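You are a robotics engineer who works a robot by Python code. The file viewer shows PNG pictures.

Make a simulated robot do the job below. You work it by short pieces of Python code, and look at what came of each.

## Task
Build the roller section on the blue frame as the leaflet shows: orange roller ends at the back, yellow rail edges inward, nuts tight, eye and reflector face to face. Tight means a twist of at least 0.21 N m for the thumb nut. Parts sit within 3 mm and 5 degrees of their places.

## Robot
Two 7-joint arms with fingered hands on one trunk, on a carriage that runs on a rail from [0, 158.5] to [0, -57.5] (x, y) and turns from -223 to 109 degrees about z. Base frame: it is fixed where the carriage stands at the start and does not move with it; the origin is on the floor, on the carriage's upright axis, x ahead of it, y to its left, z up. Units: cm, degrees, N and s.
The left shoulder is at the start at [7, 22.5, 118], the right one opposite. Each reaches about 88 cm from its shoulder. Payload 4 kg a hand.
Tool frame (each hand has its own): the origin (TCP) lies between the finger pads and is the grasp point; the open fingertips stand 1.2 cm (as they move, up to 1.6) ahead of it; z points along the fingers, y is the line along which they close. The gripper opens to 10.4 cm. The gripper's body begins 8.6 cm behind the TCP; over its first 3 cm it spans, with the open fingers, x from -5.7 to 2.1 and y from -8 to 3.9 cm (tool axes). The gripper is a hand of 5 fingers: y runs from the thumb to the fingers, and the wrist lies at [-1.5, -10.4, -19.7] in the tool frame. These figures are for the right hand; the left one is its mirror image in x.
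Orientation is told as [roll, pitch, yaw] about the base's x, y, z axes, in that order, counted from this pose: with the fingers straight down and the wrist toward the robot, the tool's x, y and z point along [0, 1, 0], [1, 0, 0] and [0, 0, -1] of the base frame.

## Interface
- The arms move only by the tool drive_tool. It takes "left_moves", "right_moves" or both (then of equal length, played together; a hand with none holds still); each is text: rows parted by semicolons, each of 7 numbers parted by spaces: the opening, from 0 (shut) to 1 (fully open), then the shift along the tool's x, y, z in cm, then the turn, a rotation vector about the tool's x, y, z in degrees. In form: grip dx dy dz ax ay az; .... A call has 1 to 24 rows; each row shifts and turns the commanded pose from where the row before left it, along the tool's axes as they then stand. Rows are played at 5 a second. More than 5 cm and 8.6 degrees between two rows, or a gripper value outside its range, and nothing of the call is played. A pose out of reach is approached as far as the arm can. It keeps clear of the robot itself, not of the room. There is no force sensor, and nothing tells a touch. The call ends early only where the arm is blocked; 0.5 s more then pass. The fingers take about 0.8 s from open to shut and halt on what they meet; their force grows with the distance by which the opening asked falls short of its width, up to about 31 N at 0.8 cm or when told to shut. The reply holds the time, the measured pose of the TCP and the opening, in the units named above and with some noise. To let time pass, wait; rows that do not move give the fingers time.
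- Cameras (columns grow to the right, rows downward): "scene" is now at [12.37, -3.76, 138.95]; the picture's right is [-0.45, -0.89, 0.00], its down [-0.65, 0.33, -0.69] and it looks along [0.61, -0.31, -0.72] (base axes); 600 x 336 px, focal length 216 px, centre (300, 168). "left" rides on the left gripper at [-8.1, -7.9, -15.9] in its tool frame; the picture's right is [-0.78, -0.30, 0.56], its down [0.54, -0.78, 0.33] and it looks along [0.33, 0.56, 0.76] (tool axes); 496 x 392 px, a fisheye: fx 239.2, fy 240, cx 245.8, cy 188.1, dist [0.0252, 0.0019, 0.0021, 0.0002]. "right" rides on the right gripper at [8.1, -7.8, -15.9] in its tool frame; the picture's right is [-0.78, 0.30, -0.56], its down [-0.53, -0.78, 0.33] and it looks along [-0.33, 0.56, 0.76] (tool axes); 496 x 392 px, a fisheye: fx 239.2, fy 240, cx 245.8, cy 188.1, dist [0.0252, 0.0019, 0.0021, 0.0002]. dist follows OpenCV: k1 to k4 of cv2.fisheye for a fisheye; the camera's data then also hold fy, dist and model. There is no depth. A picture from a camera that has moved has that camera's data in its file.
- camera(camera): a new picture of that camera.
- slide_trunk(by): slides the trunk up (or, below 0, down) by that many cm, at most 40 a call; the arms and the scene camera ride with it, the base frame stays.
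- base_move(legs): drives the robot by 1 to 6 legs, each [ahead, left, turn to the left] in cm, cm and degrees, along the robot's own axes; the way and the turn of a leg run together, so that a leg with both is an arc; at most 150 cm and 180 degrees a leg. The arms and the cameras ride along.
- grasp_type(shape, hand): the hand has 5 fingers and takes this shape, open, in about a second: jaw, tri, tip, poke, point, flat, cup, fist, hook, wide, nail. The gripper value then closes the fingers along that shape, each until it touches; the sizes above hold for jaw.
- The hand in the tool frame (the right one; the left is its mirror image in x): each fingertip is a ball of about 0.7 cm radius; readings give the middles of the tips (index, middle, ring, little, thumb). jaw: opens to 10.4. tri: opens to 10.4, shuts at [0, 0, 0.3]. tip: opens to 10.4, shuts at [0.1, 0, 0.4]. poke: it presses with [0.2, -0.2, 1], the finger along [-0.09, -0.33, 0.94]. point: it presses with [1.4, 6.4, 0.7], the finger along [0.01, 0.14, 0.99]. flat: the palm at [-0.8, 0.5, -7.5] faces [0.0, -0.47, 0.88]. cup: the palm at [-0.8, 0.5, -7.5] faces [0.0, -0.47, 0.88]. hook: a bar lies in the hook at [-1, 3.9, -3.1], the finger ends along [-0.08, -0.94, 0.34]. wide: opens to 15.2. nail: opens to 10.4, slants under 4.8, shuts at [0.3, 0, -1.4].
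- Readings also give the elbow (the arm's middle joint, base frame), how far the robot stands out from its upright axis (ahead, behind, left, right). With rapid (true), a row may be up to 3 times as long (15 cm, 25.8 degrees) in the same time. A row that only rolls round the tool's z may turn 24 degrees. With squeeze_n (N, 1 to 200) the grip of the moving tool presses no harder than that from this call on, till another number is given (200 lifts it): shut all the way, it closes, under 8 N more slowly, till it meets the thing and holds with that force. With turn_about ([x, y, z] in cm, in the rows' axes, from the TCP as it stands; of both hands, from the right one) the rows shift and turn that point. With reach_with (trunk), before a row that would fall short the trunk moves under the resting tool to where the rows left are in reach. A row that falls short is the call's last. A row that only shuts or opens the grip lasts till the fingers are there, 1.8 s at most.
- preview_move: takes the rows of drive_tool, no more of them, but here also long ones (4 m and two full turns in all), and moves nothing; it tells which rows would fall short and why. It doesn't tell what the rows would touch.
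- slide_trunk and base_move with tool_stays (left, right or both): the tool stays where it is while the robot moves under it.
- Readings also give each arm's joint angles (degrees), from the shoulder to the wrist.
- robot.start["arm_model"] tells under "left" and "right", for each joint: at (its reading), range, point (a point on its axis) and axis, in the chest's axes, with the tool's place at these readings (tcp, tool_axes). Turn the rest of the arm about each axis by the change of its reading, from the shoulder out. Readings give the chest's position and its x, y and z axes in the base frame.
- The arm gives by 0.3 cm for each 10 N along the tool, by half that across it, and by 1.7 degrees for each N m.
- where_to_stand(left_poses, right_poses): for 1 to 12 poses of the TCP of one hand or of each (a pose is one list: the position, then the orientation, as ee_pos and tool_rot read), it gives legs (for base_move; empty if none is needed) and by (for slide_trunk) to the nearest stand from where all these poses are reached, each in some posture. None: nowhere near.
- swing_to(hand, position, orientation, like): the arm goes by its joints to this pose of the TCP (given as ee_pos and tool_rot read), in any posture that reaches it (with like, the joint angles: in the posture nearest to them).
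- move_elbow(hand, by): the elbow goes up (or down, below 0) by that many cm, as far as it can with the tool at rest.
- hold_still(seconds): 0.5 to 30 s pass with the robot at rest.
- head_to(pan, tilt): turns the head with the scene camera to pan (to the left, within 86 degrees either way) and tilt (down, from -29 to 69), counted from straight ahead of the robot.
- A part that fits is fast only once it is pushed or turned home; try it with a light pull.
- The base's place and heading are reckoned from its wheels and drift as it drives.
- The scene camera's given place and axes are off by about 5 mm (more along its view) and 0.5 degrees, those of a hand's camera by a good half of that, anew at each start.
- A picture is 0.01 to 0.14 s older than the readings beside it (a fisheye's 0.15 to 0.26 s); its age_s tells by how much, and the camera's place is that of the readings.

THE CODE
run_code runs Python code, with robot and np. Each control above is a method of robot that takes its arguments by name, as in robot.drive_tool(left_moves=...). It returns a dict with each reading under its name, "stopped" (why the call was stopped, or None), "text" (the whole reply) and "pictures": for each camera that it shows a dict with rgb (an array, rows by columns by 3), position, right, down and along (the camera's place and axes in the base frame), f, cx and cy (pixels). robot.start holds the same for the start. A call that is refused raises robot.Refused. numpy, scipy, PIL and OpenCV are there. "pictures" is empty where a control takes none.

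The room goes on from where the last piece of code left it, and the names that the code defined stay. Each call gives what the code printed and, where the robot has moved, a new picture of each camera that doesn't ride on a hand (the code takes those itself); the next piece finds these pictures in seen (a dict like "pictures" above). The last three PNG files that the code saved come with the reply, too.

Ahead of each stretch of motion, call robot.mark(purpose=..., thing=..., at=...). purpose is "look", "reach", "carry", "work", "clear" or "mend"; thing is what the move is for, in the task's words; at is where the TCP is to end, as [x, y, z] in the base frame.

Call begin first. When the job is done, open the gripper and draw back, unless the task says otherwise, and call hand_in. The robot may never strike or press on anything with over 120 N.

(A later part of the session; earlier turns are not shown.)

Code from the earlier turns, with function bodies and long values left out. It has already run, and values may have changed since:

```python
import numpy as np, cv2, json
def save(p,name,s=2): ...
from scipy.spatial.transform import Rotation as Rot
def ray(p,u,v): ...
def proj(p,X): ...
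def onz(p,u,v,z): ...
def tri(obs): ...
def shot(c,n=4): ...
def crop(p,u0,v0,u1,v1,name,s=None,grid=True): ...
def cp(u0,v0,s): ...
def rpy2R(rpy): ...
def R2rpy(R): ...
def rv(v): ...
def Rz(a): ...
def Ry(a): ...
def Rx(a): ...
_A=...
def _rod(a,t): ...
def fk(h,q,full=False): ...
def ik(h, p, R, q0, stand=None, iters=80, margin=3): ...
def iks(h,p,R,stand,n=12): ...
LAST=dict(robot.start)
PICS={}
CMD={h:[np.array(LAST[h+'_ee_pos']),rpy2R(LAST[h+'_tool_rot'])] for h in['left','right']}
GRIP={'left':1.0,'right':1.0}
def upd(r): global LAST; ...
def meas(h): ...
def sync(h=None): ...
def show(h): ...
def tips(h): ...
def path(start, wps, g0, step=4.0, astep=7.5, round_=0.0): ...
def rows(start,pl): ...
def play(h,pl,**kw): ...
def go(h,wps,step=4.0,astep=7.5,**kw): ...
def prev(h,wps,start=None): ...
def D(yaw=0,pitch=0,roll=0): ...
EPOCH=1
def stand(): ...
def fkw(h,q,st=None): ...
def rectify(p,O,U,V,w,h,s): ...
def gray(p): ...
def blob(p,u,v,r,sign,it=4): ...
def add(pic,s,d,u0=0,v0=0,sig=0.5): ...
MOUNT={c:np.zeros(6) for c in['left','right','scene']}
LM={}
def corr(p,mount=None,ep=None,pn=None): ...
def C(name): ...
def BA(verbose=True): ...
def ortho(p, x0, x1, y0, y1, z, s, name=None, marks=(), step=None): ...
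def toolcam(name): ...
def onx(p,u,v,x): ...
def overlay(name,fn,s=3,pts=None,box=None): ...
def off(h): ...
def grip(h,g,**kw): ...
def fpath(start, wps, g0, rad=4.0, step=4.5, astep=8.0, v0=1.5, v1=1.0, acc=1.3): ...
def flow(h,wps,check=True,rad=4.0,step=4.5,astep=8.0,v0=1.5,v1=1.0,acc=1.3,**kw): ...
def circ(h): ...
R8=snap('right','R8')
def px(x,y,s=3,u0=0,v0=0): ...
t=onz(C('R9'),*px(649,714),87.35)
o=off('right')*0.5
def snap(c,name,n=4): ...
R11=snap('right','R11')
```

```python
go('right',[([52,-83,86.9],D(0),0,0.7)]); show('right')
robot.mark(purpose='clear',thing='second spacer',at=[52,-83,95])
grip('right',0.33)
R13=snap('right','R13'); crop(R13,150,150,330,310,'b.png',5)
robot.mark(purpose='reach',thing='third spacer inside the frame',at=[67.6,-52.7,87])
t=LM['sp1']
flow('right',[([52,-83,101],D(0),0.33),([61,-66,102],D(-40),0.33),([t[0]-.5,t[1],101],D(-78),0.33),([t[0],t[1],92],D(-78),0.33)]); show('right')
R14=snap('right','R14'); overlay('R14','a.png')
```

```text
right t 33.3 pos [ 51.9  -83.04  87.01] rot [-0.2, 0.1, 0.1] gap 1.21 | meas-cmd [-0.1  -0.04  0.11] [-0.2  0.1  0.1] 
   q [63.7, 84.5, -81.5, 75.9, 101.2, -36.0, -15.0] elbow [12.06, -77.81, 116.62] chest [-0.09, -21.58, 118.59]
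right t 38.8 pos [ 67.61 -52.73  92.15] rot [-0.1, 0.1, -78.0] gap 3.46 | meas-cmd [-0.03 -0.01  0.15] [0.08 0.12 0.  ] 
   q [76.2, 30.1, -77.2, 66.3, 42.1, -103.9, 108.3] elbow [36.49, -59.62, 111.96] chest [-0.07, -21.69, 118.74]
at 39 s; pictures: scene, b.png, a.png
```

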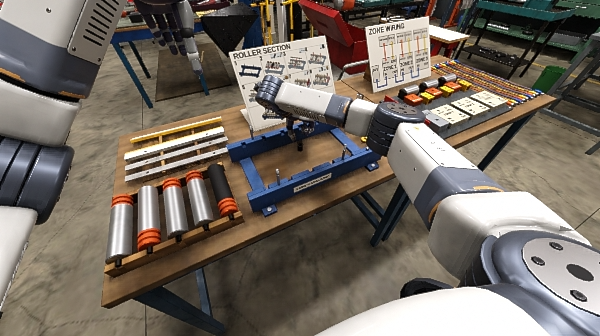

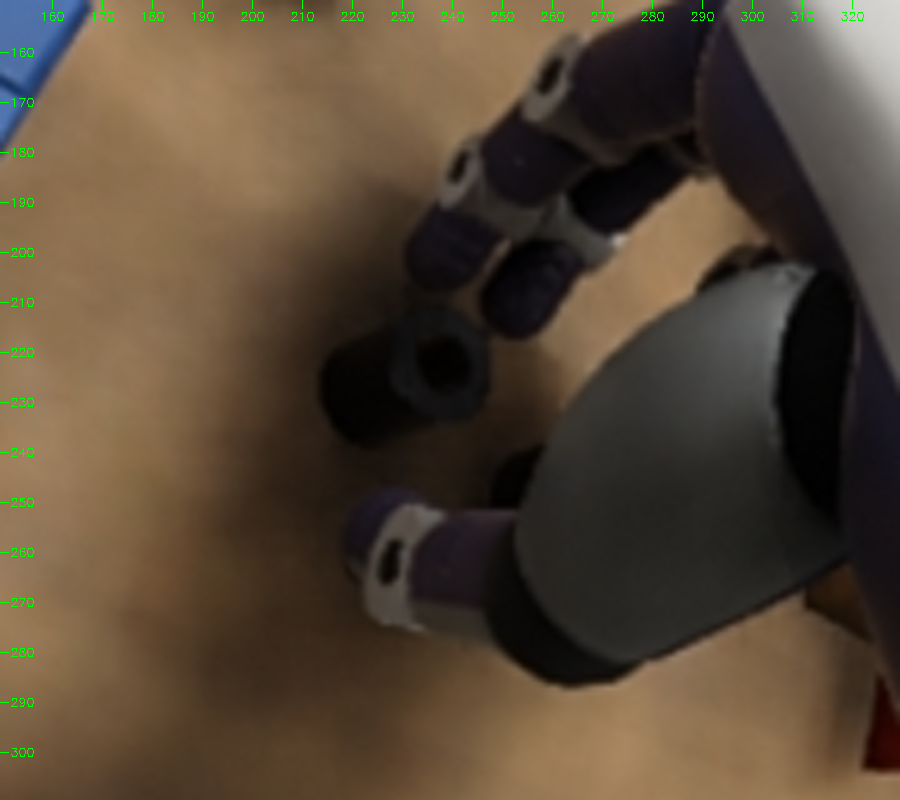

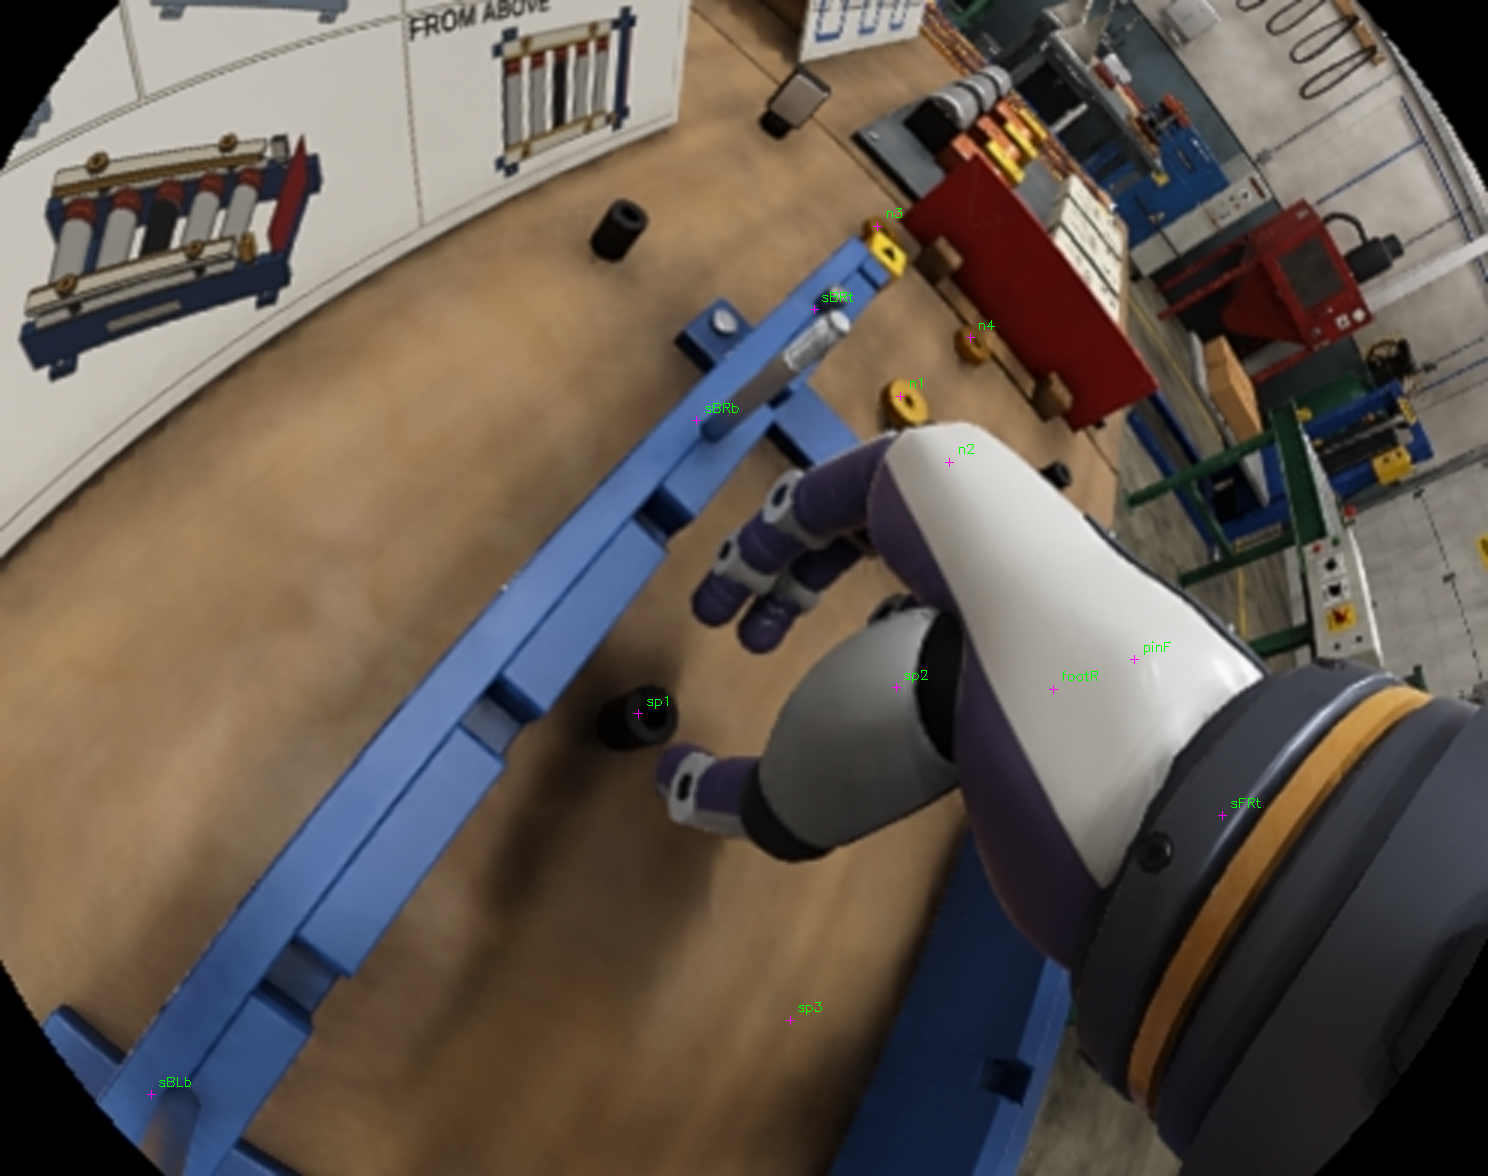

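```python
add('R14',3,dict(sp1=(652,714),sBRt=(839,321),sBRb=(713,428),n1=(907,402,-4),sp4=(630,213)))
add('R12',3,dict(pinF=(168,311),footR=(201,611,12),n1=(692,342,-6),n2=(626,412,-6)))
BA()
t=onz(C('R14'),*px(652,714),LM['sp1'][2]); print(t, onz(corr(PICS['R14']),*px(652,714),LM['sp1'][2]))
```

```text
cost 247.56933737694976 285
left [-0.06  0.2   0.18  0.   -0.08  0.15] [0.18 0.17 0.21 0.15 0.15 0.13]
right [ 0.23  0.23 -0.19 -0.08  0.21  0.34] [0.14 0.09 0.19 0.07 0.07 0.08]
scene [-0.35  0.04  0.13 -0.12 -0.13  0.52] [0.15 0.22 0.2  0.14 0.12 0.11]
ep 0 [ 0.03 -0.05  0.02] [0.08 0.1  0.07]
sp3 [ 56.72 -47.13  87.43] [0.06 0.05 0.25] 10
sp1 [ 67.43 -52.72  87.51] [0.06 0.05 0.25] 9
sp2 [ 58.52 -61.35  87.35] [0.07 0.05 0.26] 9
footL [ 47.28 -32.52  86.67] [0.06 0.06 0.25] 9
footR [ 47.25 -70.47  86.59] [0.05 0.04 0.24] 9
pinF [ 49.77 -68.27  93.5 ] [0.05 0.04 0.24] 9
sFLb [ 49.75 -37.07  92.61] [0.06 0.08 0.25] 6
sFLt [ 49.83 -37.06  98.48] [0.06 0.07 0.25] 8
sFRt [ 49.77 -58.59  98.54] [0.05 0.05 0.24] 8
sBLt [ 72.58 -37.04  98.44] [0.09 0.07 0.25] 8
sBLb [ 72.53 -37.07  92.66] [0.12 0.08 0.28] 5
sBRb [ 72.47 -58.62  92.8 ] [0.06 0.08 0.25] 5
n1 [ 64.7  -78.03  86.44] [0.07 0.05 0.25] 10
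n2 [ 59.99 -77.32  86.42] [0.07 0.05 0.25] 8
n3 [ 72.5  -91.35  86.39] [0.13 0.1  0.26] 4
n4 [ 62.33 -90.5   86.42] [0.1  0.14 0.29] 5
h1L [78.97 -1.84 87.35] [0.14 0.14 0.29] 4
h1R [ 78.28 -23.47  87.27] [0.11 0.09 0.27] 7
h2L [84.76 -1.68 87.19] [0.15 0.15 0.29] 5
h2R [ 84.65 -23.31  87.29] [0.13 0.1  0.28] 5
h3L [89.84 -1.68 88.03] [0.18 0.16 0.3 ] 4
h3R [ 89.84 -23.26  87.98] [0.15 0.1  0.28] 5
lTL [101.08 -40.79 111.59] [0.18 0.1  0.25] 8
lBL [ 86.38 -41.06  85.55] [0.15 0.09 0.28] 9
lTR [101.61 -82.5  111.6 ] [0.48 0.29 0.3 ] 6
sBRt [ 72.43 -58.75  98.5 ] [0.06 0.06 0.24] 6
sp4 [ 81.56 -69.69  87.89] [0.16 0.42 0.42] 2
L0 rms 0.23 [ 0.02  0.01 -0.01  0.05 -0.05  0.01] []
L1 rms 0.64 [-0.03 -0.01  0.01 -0.04  0.05 -0.02] [('h1R', [-2.1, 0.2]), ('lBL', [-0.6, 1.3]), ('sBRt', [1.4, 0.4])]
R0 rms 0.26 [-0.02 -0.03  0.01 -0.1   0.03 -0.  ] []
R1 rms 0.52 [-0.04 -0.05  0.02 -0.08  0.04 -0.04] [('sBRt', [1.6, -1.7])]
R12 rms 0.14 [ 0.03  0.02  0.03  0.01 -0.08  0.03] []
R14 rms 0.23 [ 0.05  0.02 -0.01  0.01 -0.02  0.07] []
R2 rms 0.34 [ 0.    0.01 -0.01 -0.19  0.23 -0.03] [('sFLt', [-1.0, -1.0])]
R3 rms 0.5 [ 0.02 -0.12 -0.04  0.11 -0.21  0.03] [('sFLb', [1.1, 1.2]), ('lTR', [0.3, 1.5]), ('sBRt', [0.6, 1.0])]
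R4b rms 0.37 [-0.01  0.08 -0.04  0.1   0.08 -0.17] [('sBLt', [1.1, 0.0])]
R5 rms 0.35 [ 0.07  0.02 -0.02  0.05 -0.02  0.01] []
R7 rms 0.17 [-0.05  0.06  0.08  0.05 -0.03  0.04] []
R9 rms 0.5 [-0.05 -0.03 -0.   -0.05 -0.    0.04] []
S0 rms 0.21 [-0.01  0.02  0.01  0.   -0.    0.01] []
S1 rms 0.22 [ 0.01 -0.01 -0.01  0.01  0.   -0.01] []
[ 67.45584123 -52.773541    87.51362958] [ 67.380485   -52.80220659  87.51362958]
at 39 s; pictures: none, as the robot has not moved
```

```python
go('right',[([67.42,-52.77,86.95],D(-78),0.33,1.5)]); show('right')
R15=snap('right','R15'); overlay('R15','b.png',6,box=(150,150,330,310),pts={'t':LM['sp1'],'tcp':np.r_[meas('right')[0][:2],87.5]})
grip('right',0,squeeze_n=8); show('right'); print(LAST['right_fingertips'],circ('right'))
R16=snap('right','R16'); zg=meas('right')[0][2]
if LAST['right_finger_gap']>0.7:
    robot.mark(purpose='carry',thing='third spacer, out of the frame',at=[52,-79.3,87.1])
    p=CMD['right'][0]
    flow('right',[([p[0]-.3,p[1],102],D(-78),0),([59,-69,102],D(-35),0),([52,-79.3,99.5],D(0),0),([52,-79.3,88.3],D(0),0)]); show('right'); print(circ('right'))
    R17=snap('right','R17'); overlay('R17','a.png')
```

```text
right t 40.0 pos [ 67.56 -52.93  87.19] rot [-0.1, 0.1, -77.9] gap 3.46 | meas-cmd [ 0.14 -0.16  0.24] [0.08 0.12 0.1 ] 
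   q [72.1, 29.4, -77.1, 64.3, 39.8, -100.1, 109.5] elbow [36.37, -59.5, 109.42] chest [0.09, -21.52, 118.12]
right t 41.8 pos [ 67.58 -52.92  87.18] rot [-0.1, 0.1, -78.0] gap 1.25 | meas-cmd [ 0.16 -0.15  0.23] [0.08 0.12 0.  ] 
   q [72.1, 29.3, -77.1, 64.2, 39.8, -100.1, 109.4] elbow [36.05, -59.1, 109.09] chest [0.09, -21.52, 118.12]
[[0.79, 1.19, 0.44], [-0.81, 1.34, 0.47], [-2.47, -0.72, -6.0], [-3.57, -0.79, -6.66], [0.01, -1.47, 0.29]] (array([-0.13,  0.01]), np.float64(1.49))
right t 45.9 pos [ 51.99 -79.3   88.43] rot [0.0, 0.1, -0.2] gap 1.28 | meas-cmd [-0.01  0.    0.13] [ 0.   0.1 -0.2] 
   q [59.0, 86.4, -74.4, 84.9, 91.0, -37.5, -2.4] elbow [10.79, -77.73, 116.72] chest [-0.05, -21.58, 118.16]
(array([-0.15, -0.03]), np.float64(1.52))
at 46 s; pictures: scene, b.png, a.png
```

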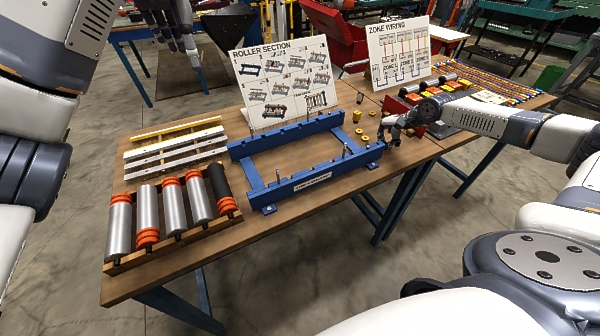

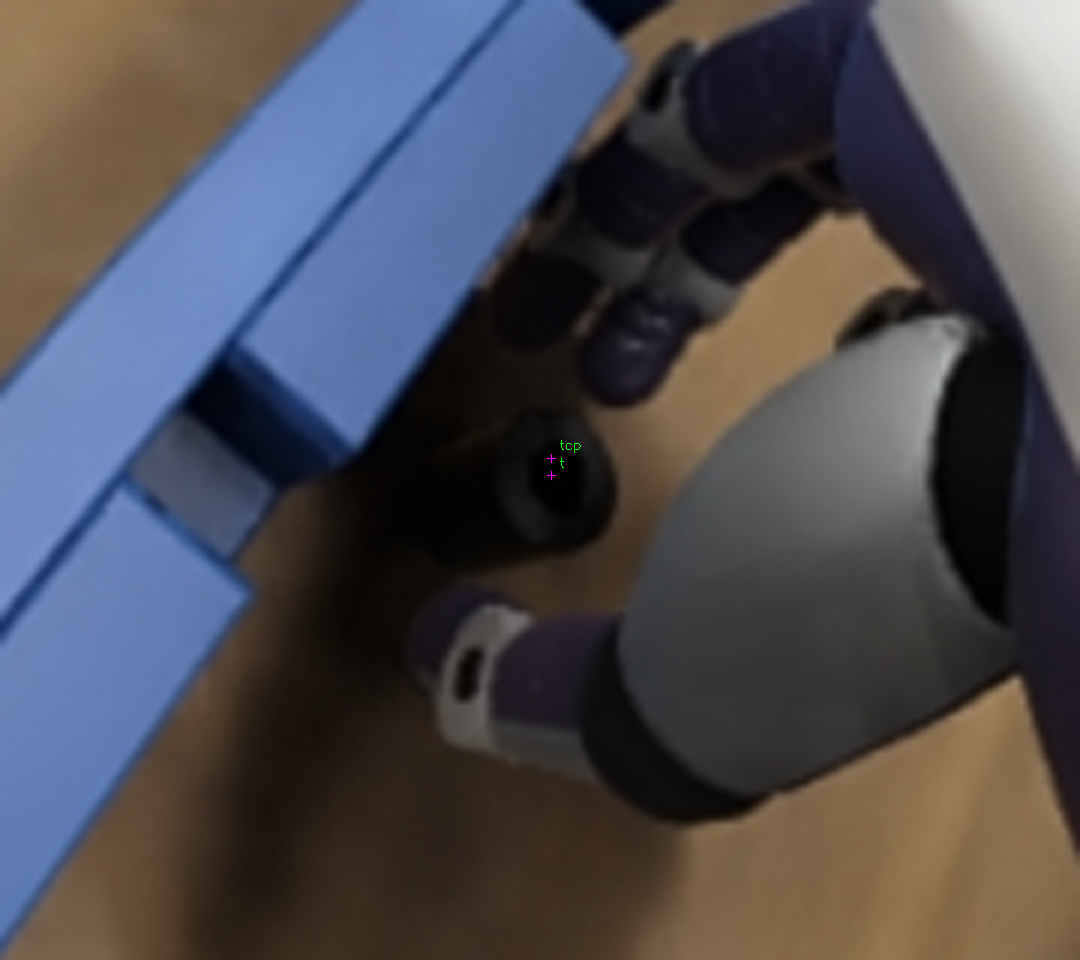

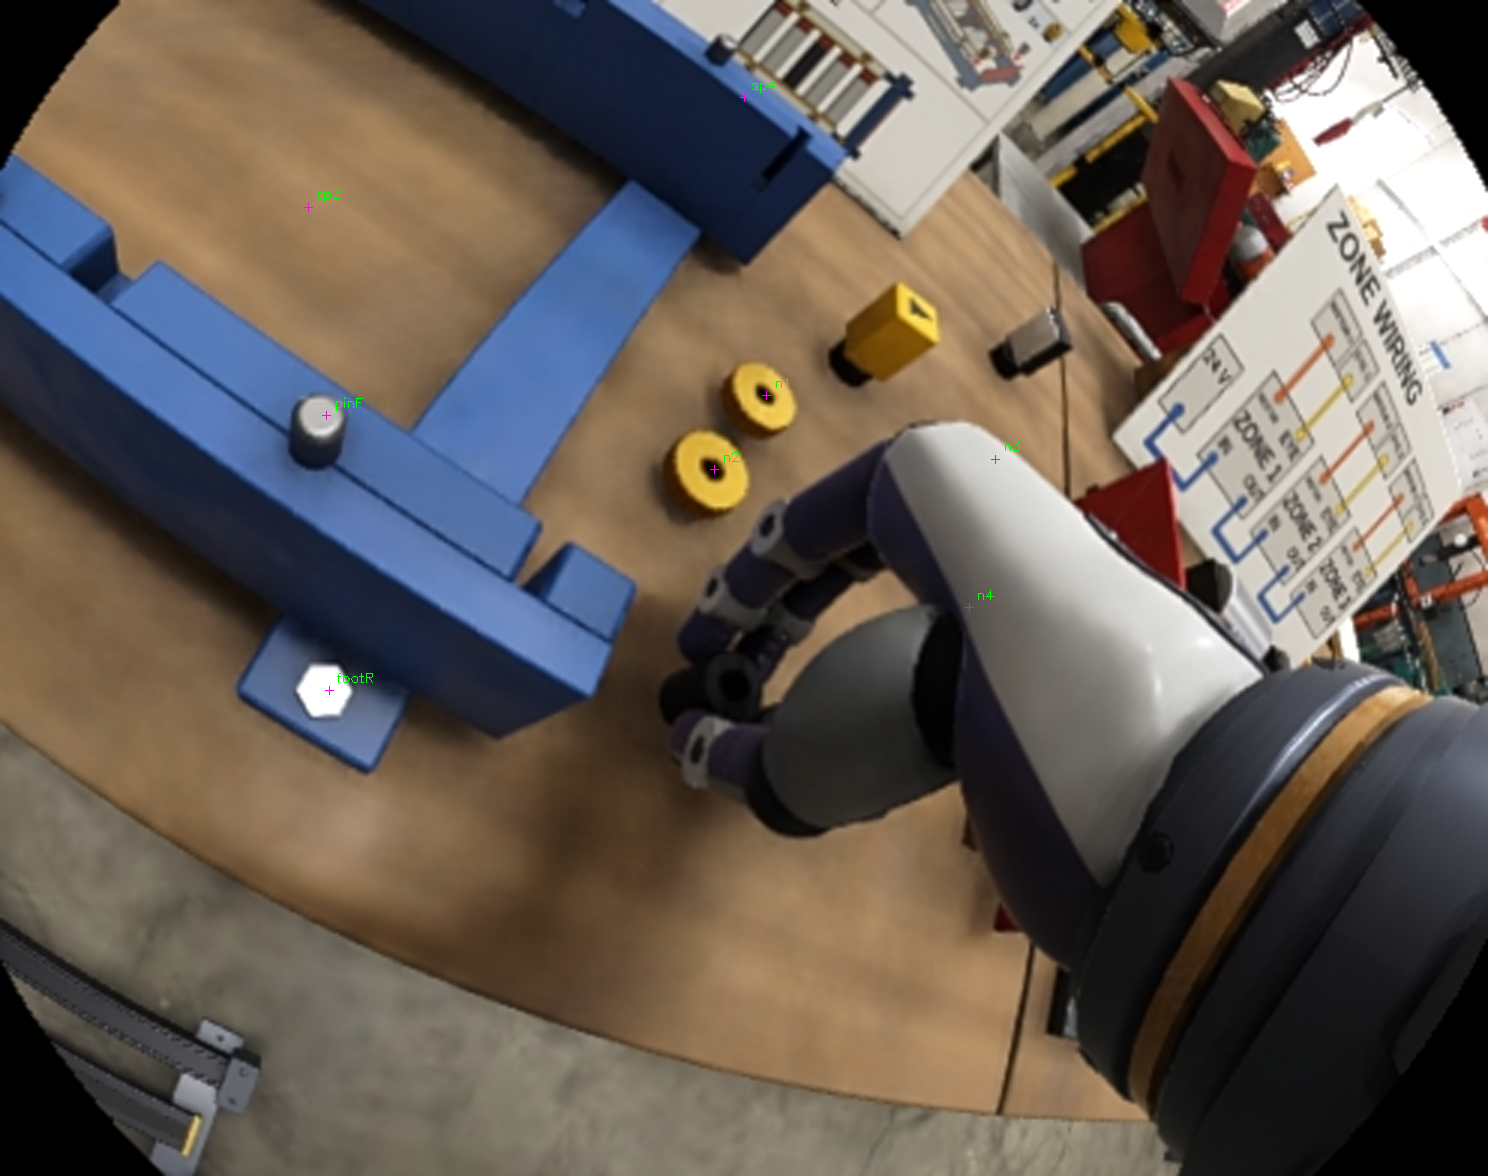

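```python
go('right',[([52,-78.9,86.98],D(0),0,0.7)]); show('right')
robot.mark(purpose='clear',thing='third spacer',at=[52,-78.9,102])
grip('right',0.33)
R18=snap('right','R18'); crop(R18,150,150,330,310,'c.png',5)
ortho(C('L0'),42,76,-30,12,88.3,30,'a.png',step=2); ortho(C('L1'),42,76,-30,12,88.3,30,'b.png',step=2);
```

```text
right t 46.8 pos [ 52.12 -78.99  87.16] rot [0.0, 0.1, -0.2] gap 1.26 | meas-cmd [ 0.12 -0.09  0.18] [ 0.   0.1 -0.2] 
   q [57.8, 85.7, -75.0, 84.8, 90.2, -35.7, -1.6] elbow [11.0, -77.79, 116.24] chest [-0.04, -21.59, 118.16]
at 48 s; pictures: scene, c.png, a.png, b.png
```

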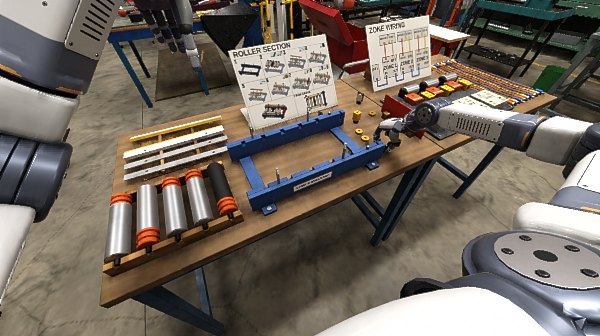

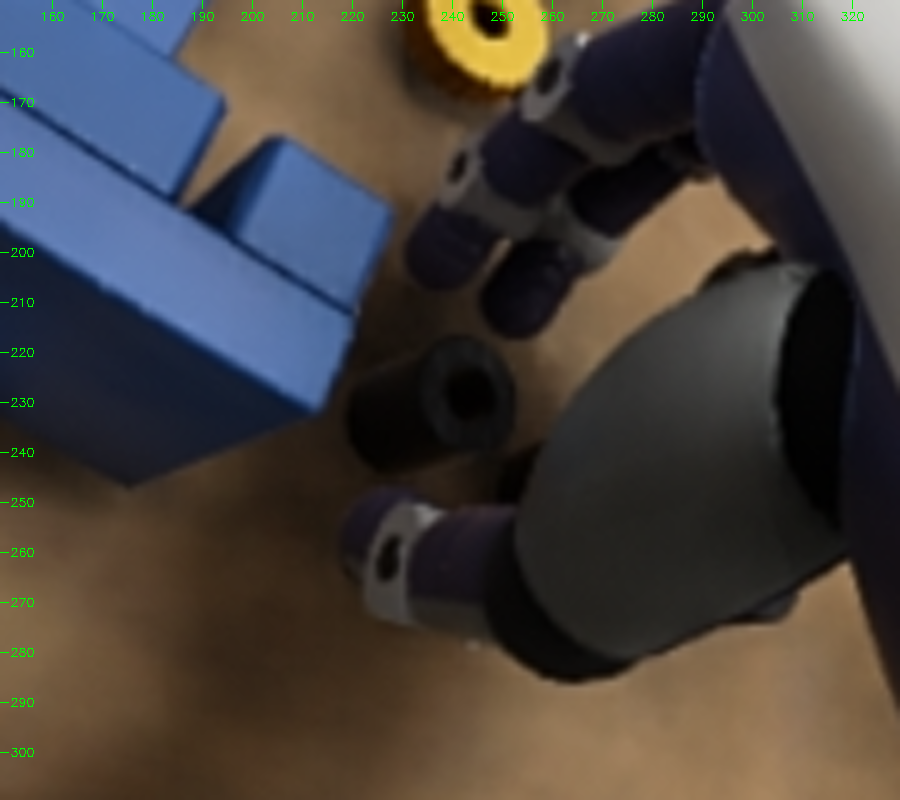

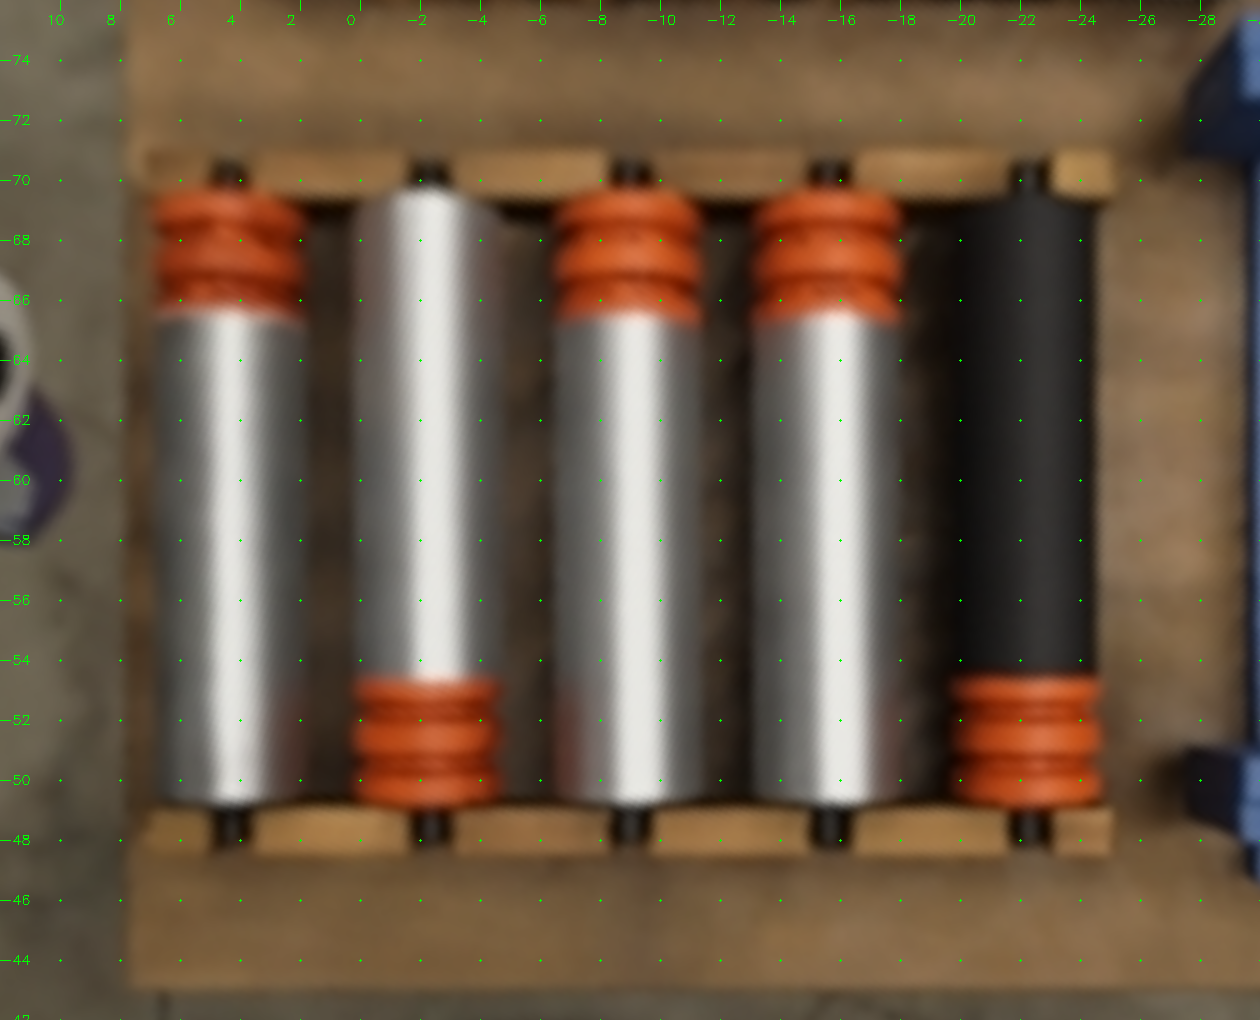

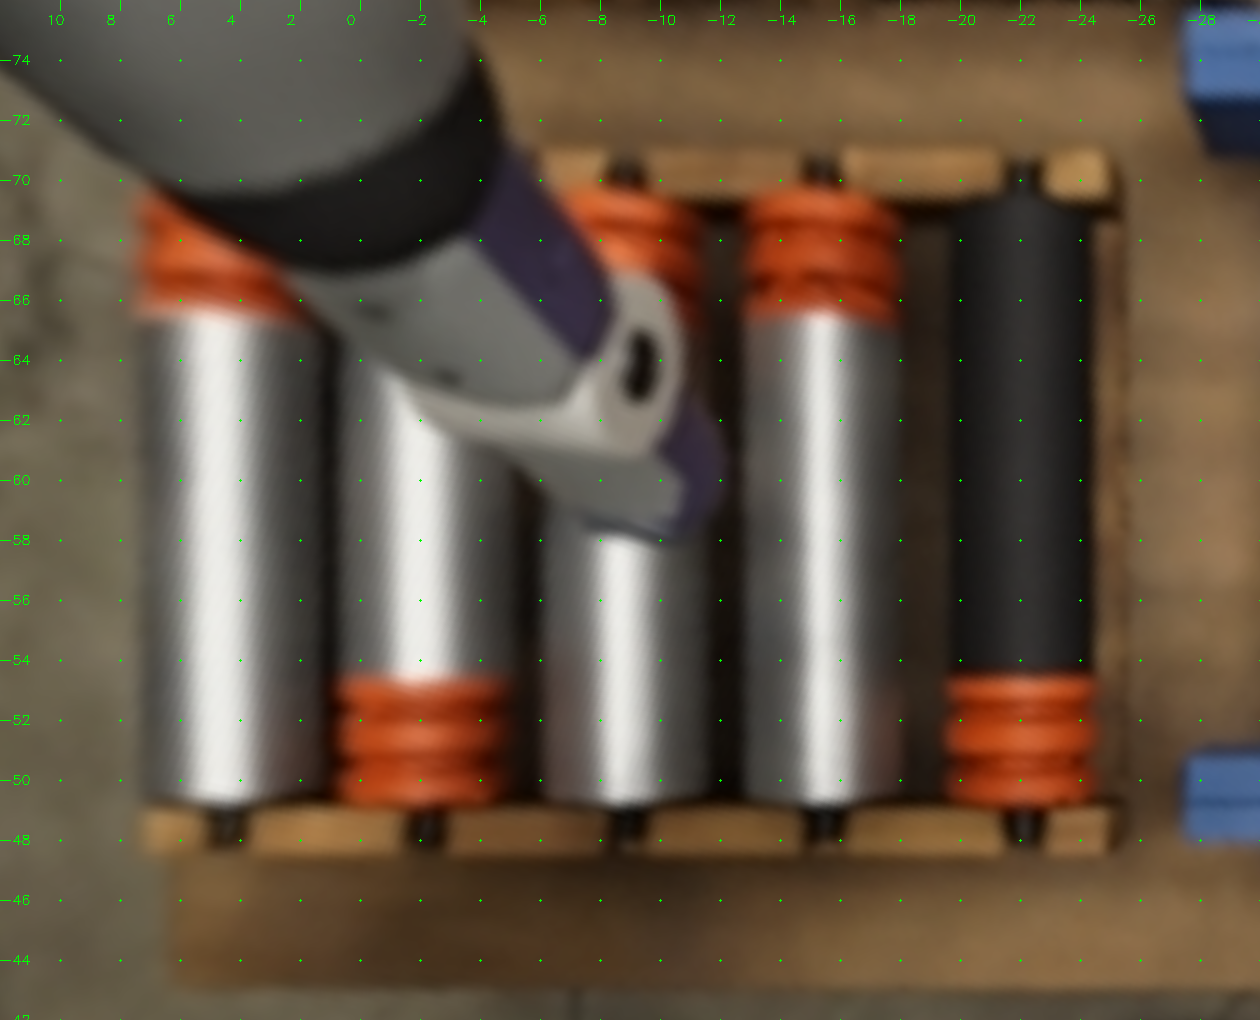

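```python
def best(h,p,R,st,seeds=None,n=10,zmin=None):
    m=_A[h]; b=None
    seeds=seeds or [[75,50,-75,80,80,-70,0],[75,30,-77,66,42,-100,108],[60,30,-40,80,70,-80,-50],[100,30,-110,80,110,-70,-40],[100,20,-120,70,80,-80,130]]
    for s in seeds:
        s=np.array(s,float)
        if h=='left' : s=s*LSIGN
        q,e=ik(h,p,R,s,st,40,margin=1)
        if e>0.05: continue
        # null-space climb
        def mg(q): 
            a=np.minimum(q-m['rng'][:,0],m['rng'][:,1]-q); return min(a.min(),a[3]-10)
        for it in range(12):
            pp,RR,pts,axs=fk(h,q,True); J=np.vstack([np.cross(axs,pp-pts).T,20*axs.T]); nv=np.linalg.svd(J)[2][-1]
            c=[ik(h,p,R,q+sg*8*nv,st,6,margin=1) for sg in(1,-1)]; c=[(mg(a),a) for a,e in c if e<0.05]
            if not c: break
            c.sort(key=lambda a:-a[0])
            if c[0][0]<=mg(q)+.1: break
            q=c[0][1]
        if q[1]<90 and q[5]<0 and (b is None or mg(q)>b[0]): b=(mg(q),q)
        if b is not None: break
    return b
LSIGN=np.ones(7)
TY=[4.3,-2.35,-9.0,-15.65,-22.3]; SY=[-47.83+7.17*k for k in(2,1,0,-1,-2)]
for by in[-21.5,-12,-5,2]:
  for cz in[112,120,128]:
    st=(by,0,cz); out=[]
    for nm,p,yaw in [('R1',[59.3,TY[0]],90),('R2',[59.3,TY[1]],90),('R5',[59.3,TY[4]],90),('S5+',[61.15,SY[4]],90),('S4+',[61.15,SY[3]],90),('S1+',[61.15,SY[0]],90),('S2-',[61.15,SY[1]],-90),('S3-',[61.15,SY[2]],-90),('S4-',[61.15,SY[3]],-90),('S5-',[61.15,SY[4]],-90)]:
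        b=[best('right',[*p,z],D(yaw),st) for z in((89 if nm[0]=='R' else 92.5),102)]
        out.append(nm+':'+'/'.join('--' if x is None else '%d'%x[0] for x in b))
    print(by,cz,' '.join(out))
```

```text
-21.5 112 R1:--/-- R2:15/13 R5:47/43 S5+:24/18 S4+:31/25 S1+:43/37 S2-:17/13 S3-:19/14 S4-:18/16 S5-:20/16
-21.5 120 R1:--/-- R2:13/15 R5:45/47 S5+:29/24 S4+:36/30 S1+:48/42 S2-:20/17 S3-:21/17 S4-:22/18 S5-:25/20
-21.5 128 R1:--/-- R2:7/14 R5:42/46 S5+:20/28 S4+:37/35 S1+:52/48 S2-:23/19 S3-:23/21 S4-:26/21 S5-:29/24
-12 112 R1:20/19 R2:31/30 R5:48/40 S5+:--/-- S4+:22/15 S1+:40/33 S2-:19/14 S3-:20/15 S4-:20/15 S5-:24/19
-12 120 R1:19/20 R2:30/32 R5:52/44 S5+:--/-- S4+:23/21 S1+:44/38 S2-:22/18 S3-:22/18 S4-:24/20 S5-:29/23
-12 128 R1:14/20 R2:27/31 R5:53/50 S5+:--/-- S4+:9/24 S1+:47/43 S2-:25/21 S3-:26/21 S4-:29/25 S5-:34/28
-5 112 R1:32/31 R2:42/41 R5:45/35 S5+:--/-- S4+:--/-- S1+:35/29 S2-:20/15 S3-:20/16 S4-:24/19 S5-:28/22
-5 120 R1:31/32 R2:41/42 R5:48/42 S5+:--/-- S4+:--/-- S1+:39/34 S2-:22/18 S3-:24/19 S4-:29/23 S5-:33/26
-5 128 R1:27/32 R2:37/42 R5:52/47 S5+:--/-- S4+:--/-- S1+:42/39 S2-:26/21 S3-:29/25 S4-:34/28 S5-:39/32
2 112 R1:42/41 R2:51/42 R5:40/32 S5+:--/-- S4+:--/-- S1+:30/23 S2-:20/16 S3-:24/19 S4-:27/22 S5-:33/27
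2 120 R1:41/42 R2:50/47 R5:45/38 S5+:--/-- S4+:--/-- S1+:34/29 S2-:25/19 S3-:29/23 S4-:33/26 S5-:37/31
2 128 R1:38/42 R2:46/51 R5:48/42 S5+:--/-- S4+:--/-- S1+:33/33 S2-:29/25 S3-:34/27 S4-:39/31 S5-:29/37
at 48 s; pictures: none, as the robot has not moved
```

```python
def resample(pl,start,g0,n):
    full=[(start[0],start[1],g0)]+pl; out=[]
    for s in np.linspace(0,len(pl),n+1)[1:]:
        j=min(int(np.floor(s)),len(pl)-1); f=s-j; a,b=full[j],full[j+1]
        out.append((a[0]+(b[0]-a[0])*f,a[1]@Rot.from_rotvec(Rot.from_matrix(a[1].T@b[1]).as_rotvec()*f).as_matrix(),a[2]+(b[2]-a[2])*f))
    return out
def flow2(wl,wr,check=True,**kw):
    pl={'left':fpath(CMD['left'],wl,GRIP['left']),'right':fpath(CMD['right'],wr,GRIP['right'])}
    n=max(len(v) for v in pl.values()); pl={h:resample(v,CMD[h],GRIP[h],n) for h,v in pl.items()}
    if check:
        k=int(np.ceil(n/24)); t=robot.preview_move(**{h+'_moves':'; '.join(rows(CMD[h],pl[h][::-1][::k][::-1])) for h in pl})['text']
        if 'every row is in reach' not in t or 'short' in t: print(t); raise RuntimeError('preview')
    nch=int(np.ceil(n/24)); sz=int(np.ceil(n/nch))
    for i in range(0,n,sz):
        r=upd(robot.drive_tool(**{h+'_moves':'; '.join(rows(CMD[h],pl[h][i:i+sz])) for h in pl},**kw))
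        for h in pl:
            e=pl[h][i:i+sz][-1]; CMD[h]=[e[0].copy(),e[1].copy()]; GRIP[h]=e[2]
        if r.get('stopped'): raise RuntimeError('stopped')
def base(legs,**kw):
    global EPOCH
    old=stand(); oc=np.array(LAST['chest position']); r=upd(robot.base_move(legs=legs,**kw)); EPOCH+=1; sync(); print('base',LAST['robot x, y, heading'],LAST['chest position'],round(stand()[1],2)); return r
sync('left')
robot.mark(purpose='reach',thing='first roller',at=[59.3,4.3,89])
flow2([([44,18,122],D(0,-25),1.0)],[([52,-78.9,103],D(0),0.33),([55,-55,106],D(40),0.5),([57,-28,105],D(80),0.55)])
show('left');show('right')
R19=snap('right','R19'); overlay('R19','a.png')
base([[0,10.5,0]])
R20=snap('right','R20'); overlay('R20','b.png')
```

```text
left t 52.5 pos [ 44.4   17.95 122.19] rot [0.0, -25.0, -0.1] gap 10.38 | meas-cmd [ 0.4  -0.05  0.19] [ 0.  -0.  -0.1] 
   q [94.0, 98.2, -55.0, 128.9, 81.0, -67.9, 34.9] elbow [3.74, 34.89, 119.13] chest [0.03, -21.44, 118.02]
right t 52.5 pos [ 56.97 -28.03 105.01] rot [-0.1, 0.2, 79.9] gap 5.71 | meas-cmd [-0.03 -0.03  0.01] [-0.21 -0.06 -0.1 ] 
   q [84.7, 34.1, -70.4, 87.6, 101.6, -73.6, -28.0] elbow [36.07, -61.82, 116.07] chest [0.03, -21.44, 118.02]
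base [-0.17, -11.24, -0.1] [-0.09, -11.09, 118.01] 0.01
at 54 s; pictures: scene, a.png, b.png
```

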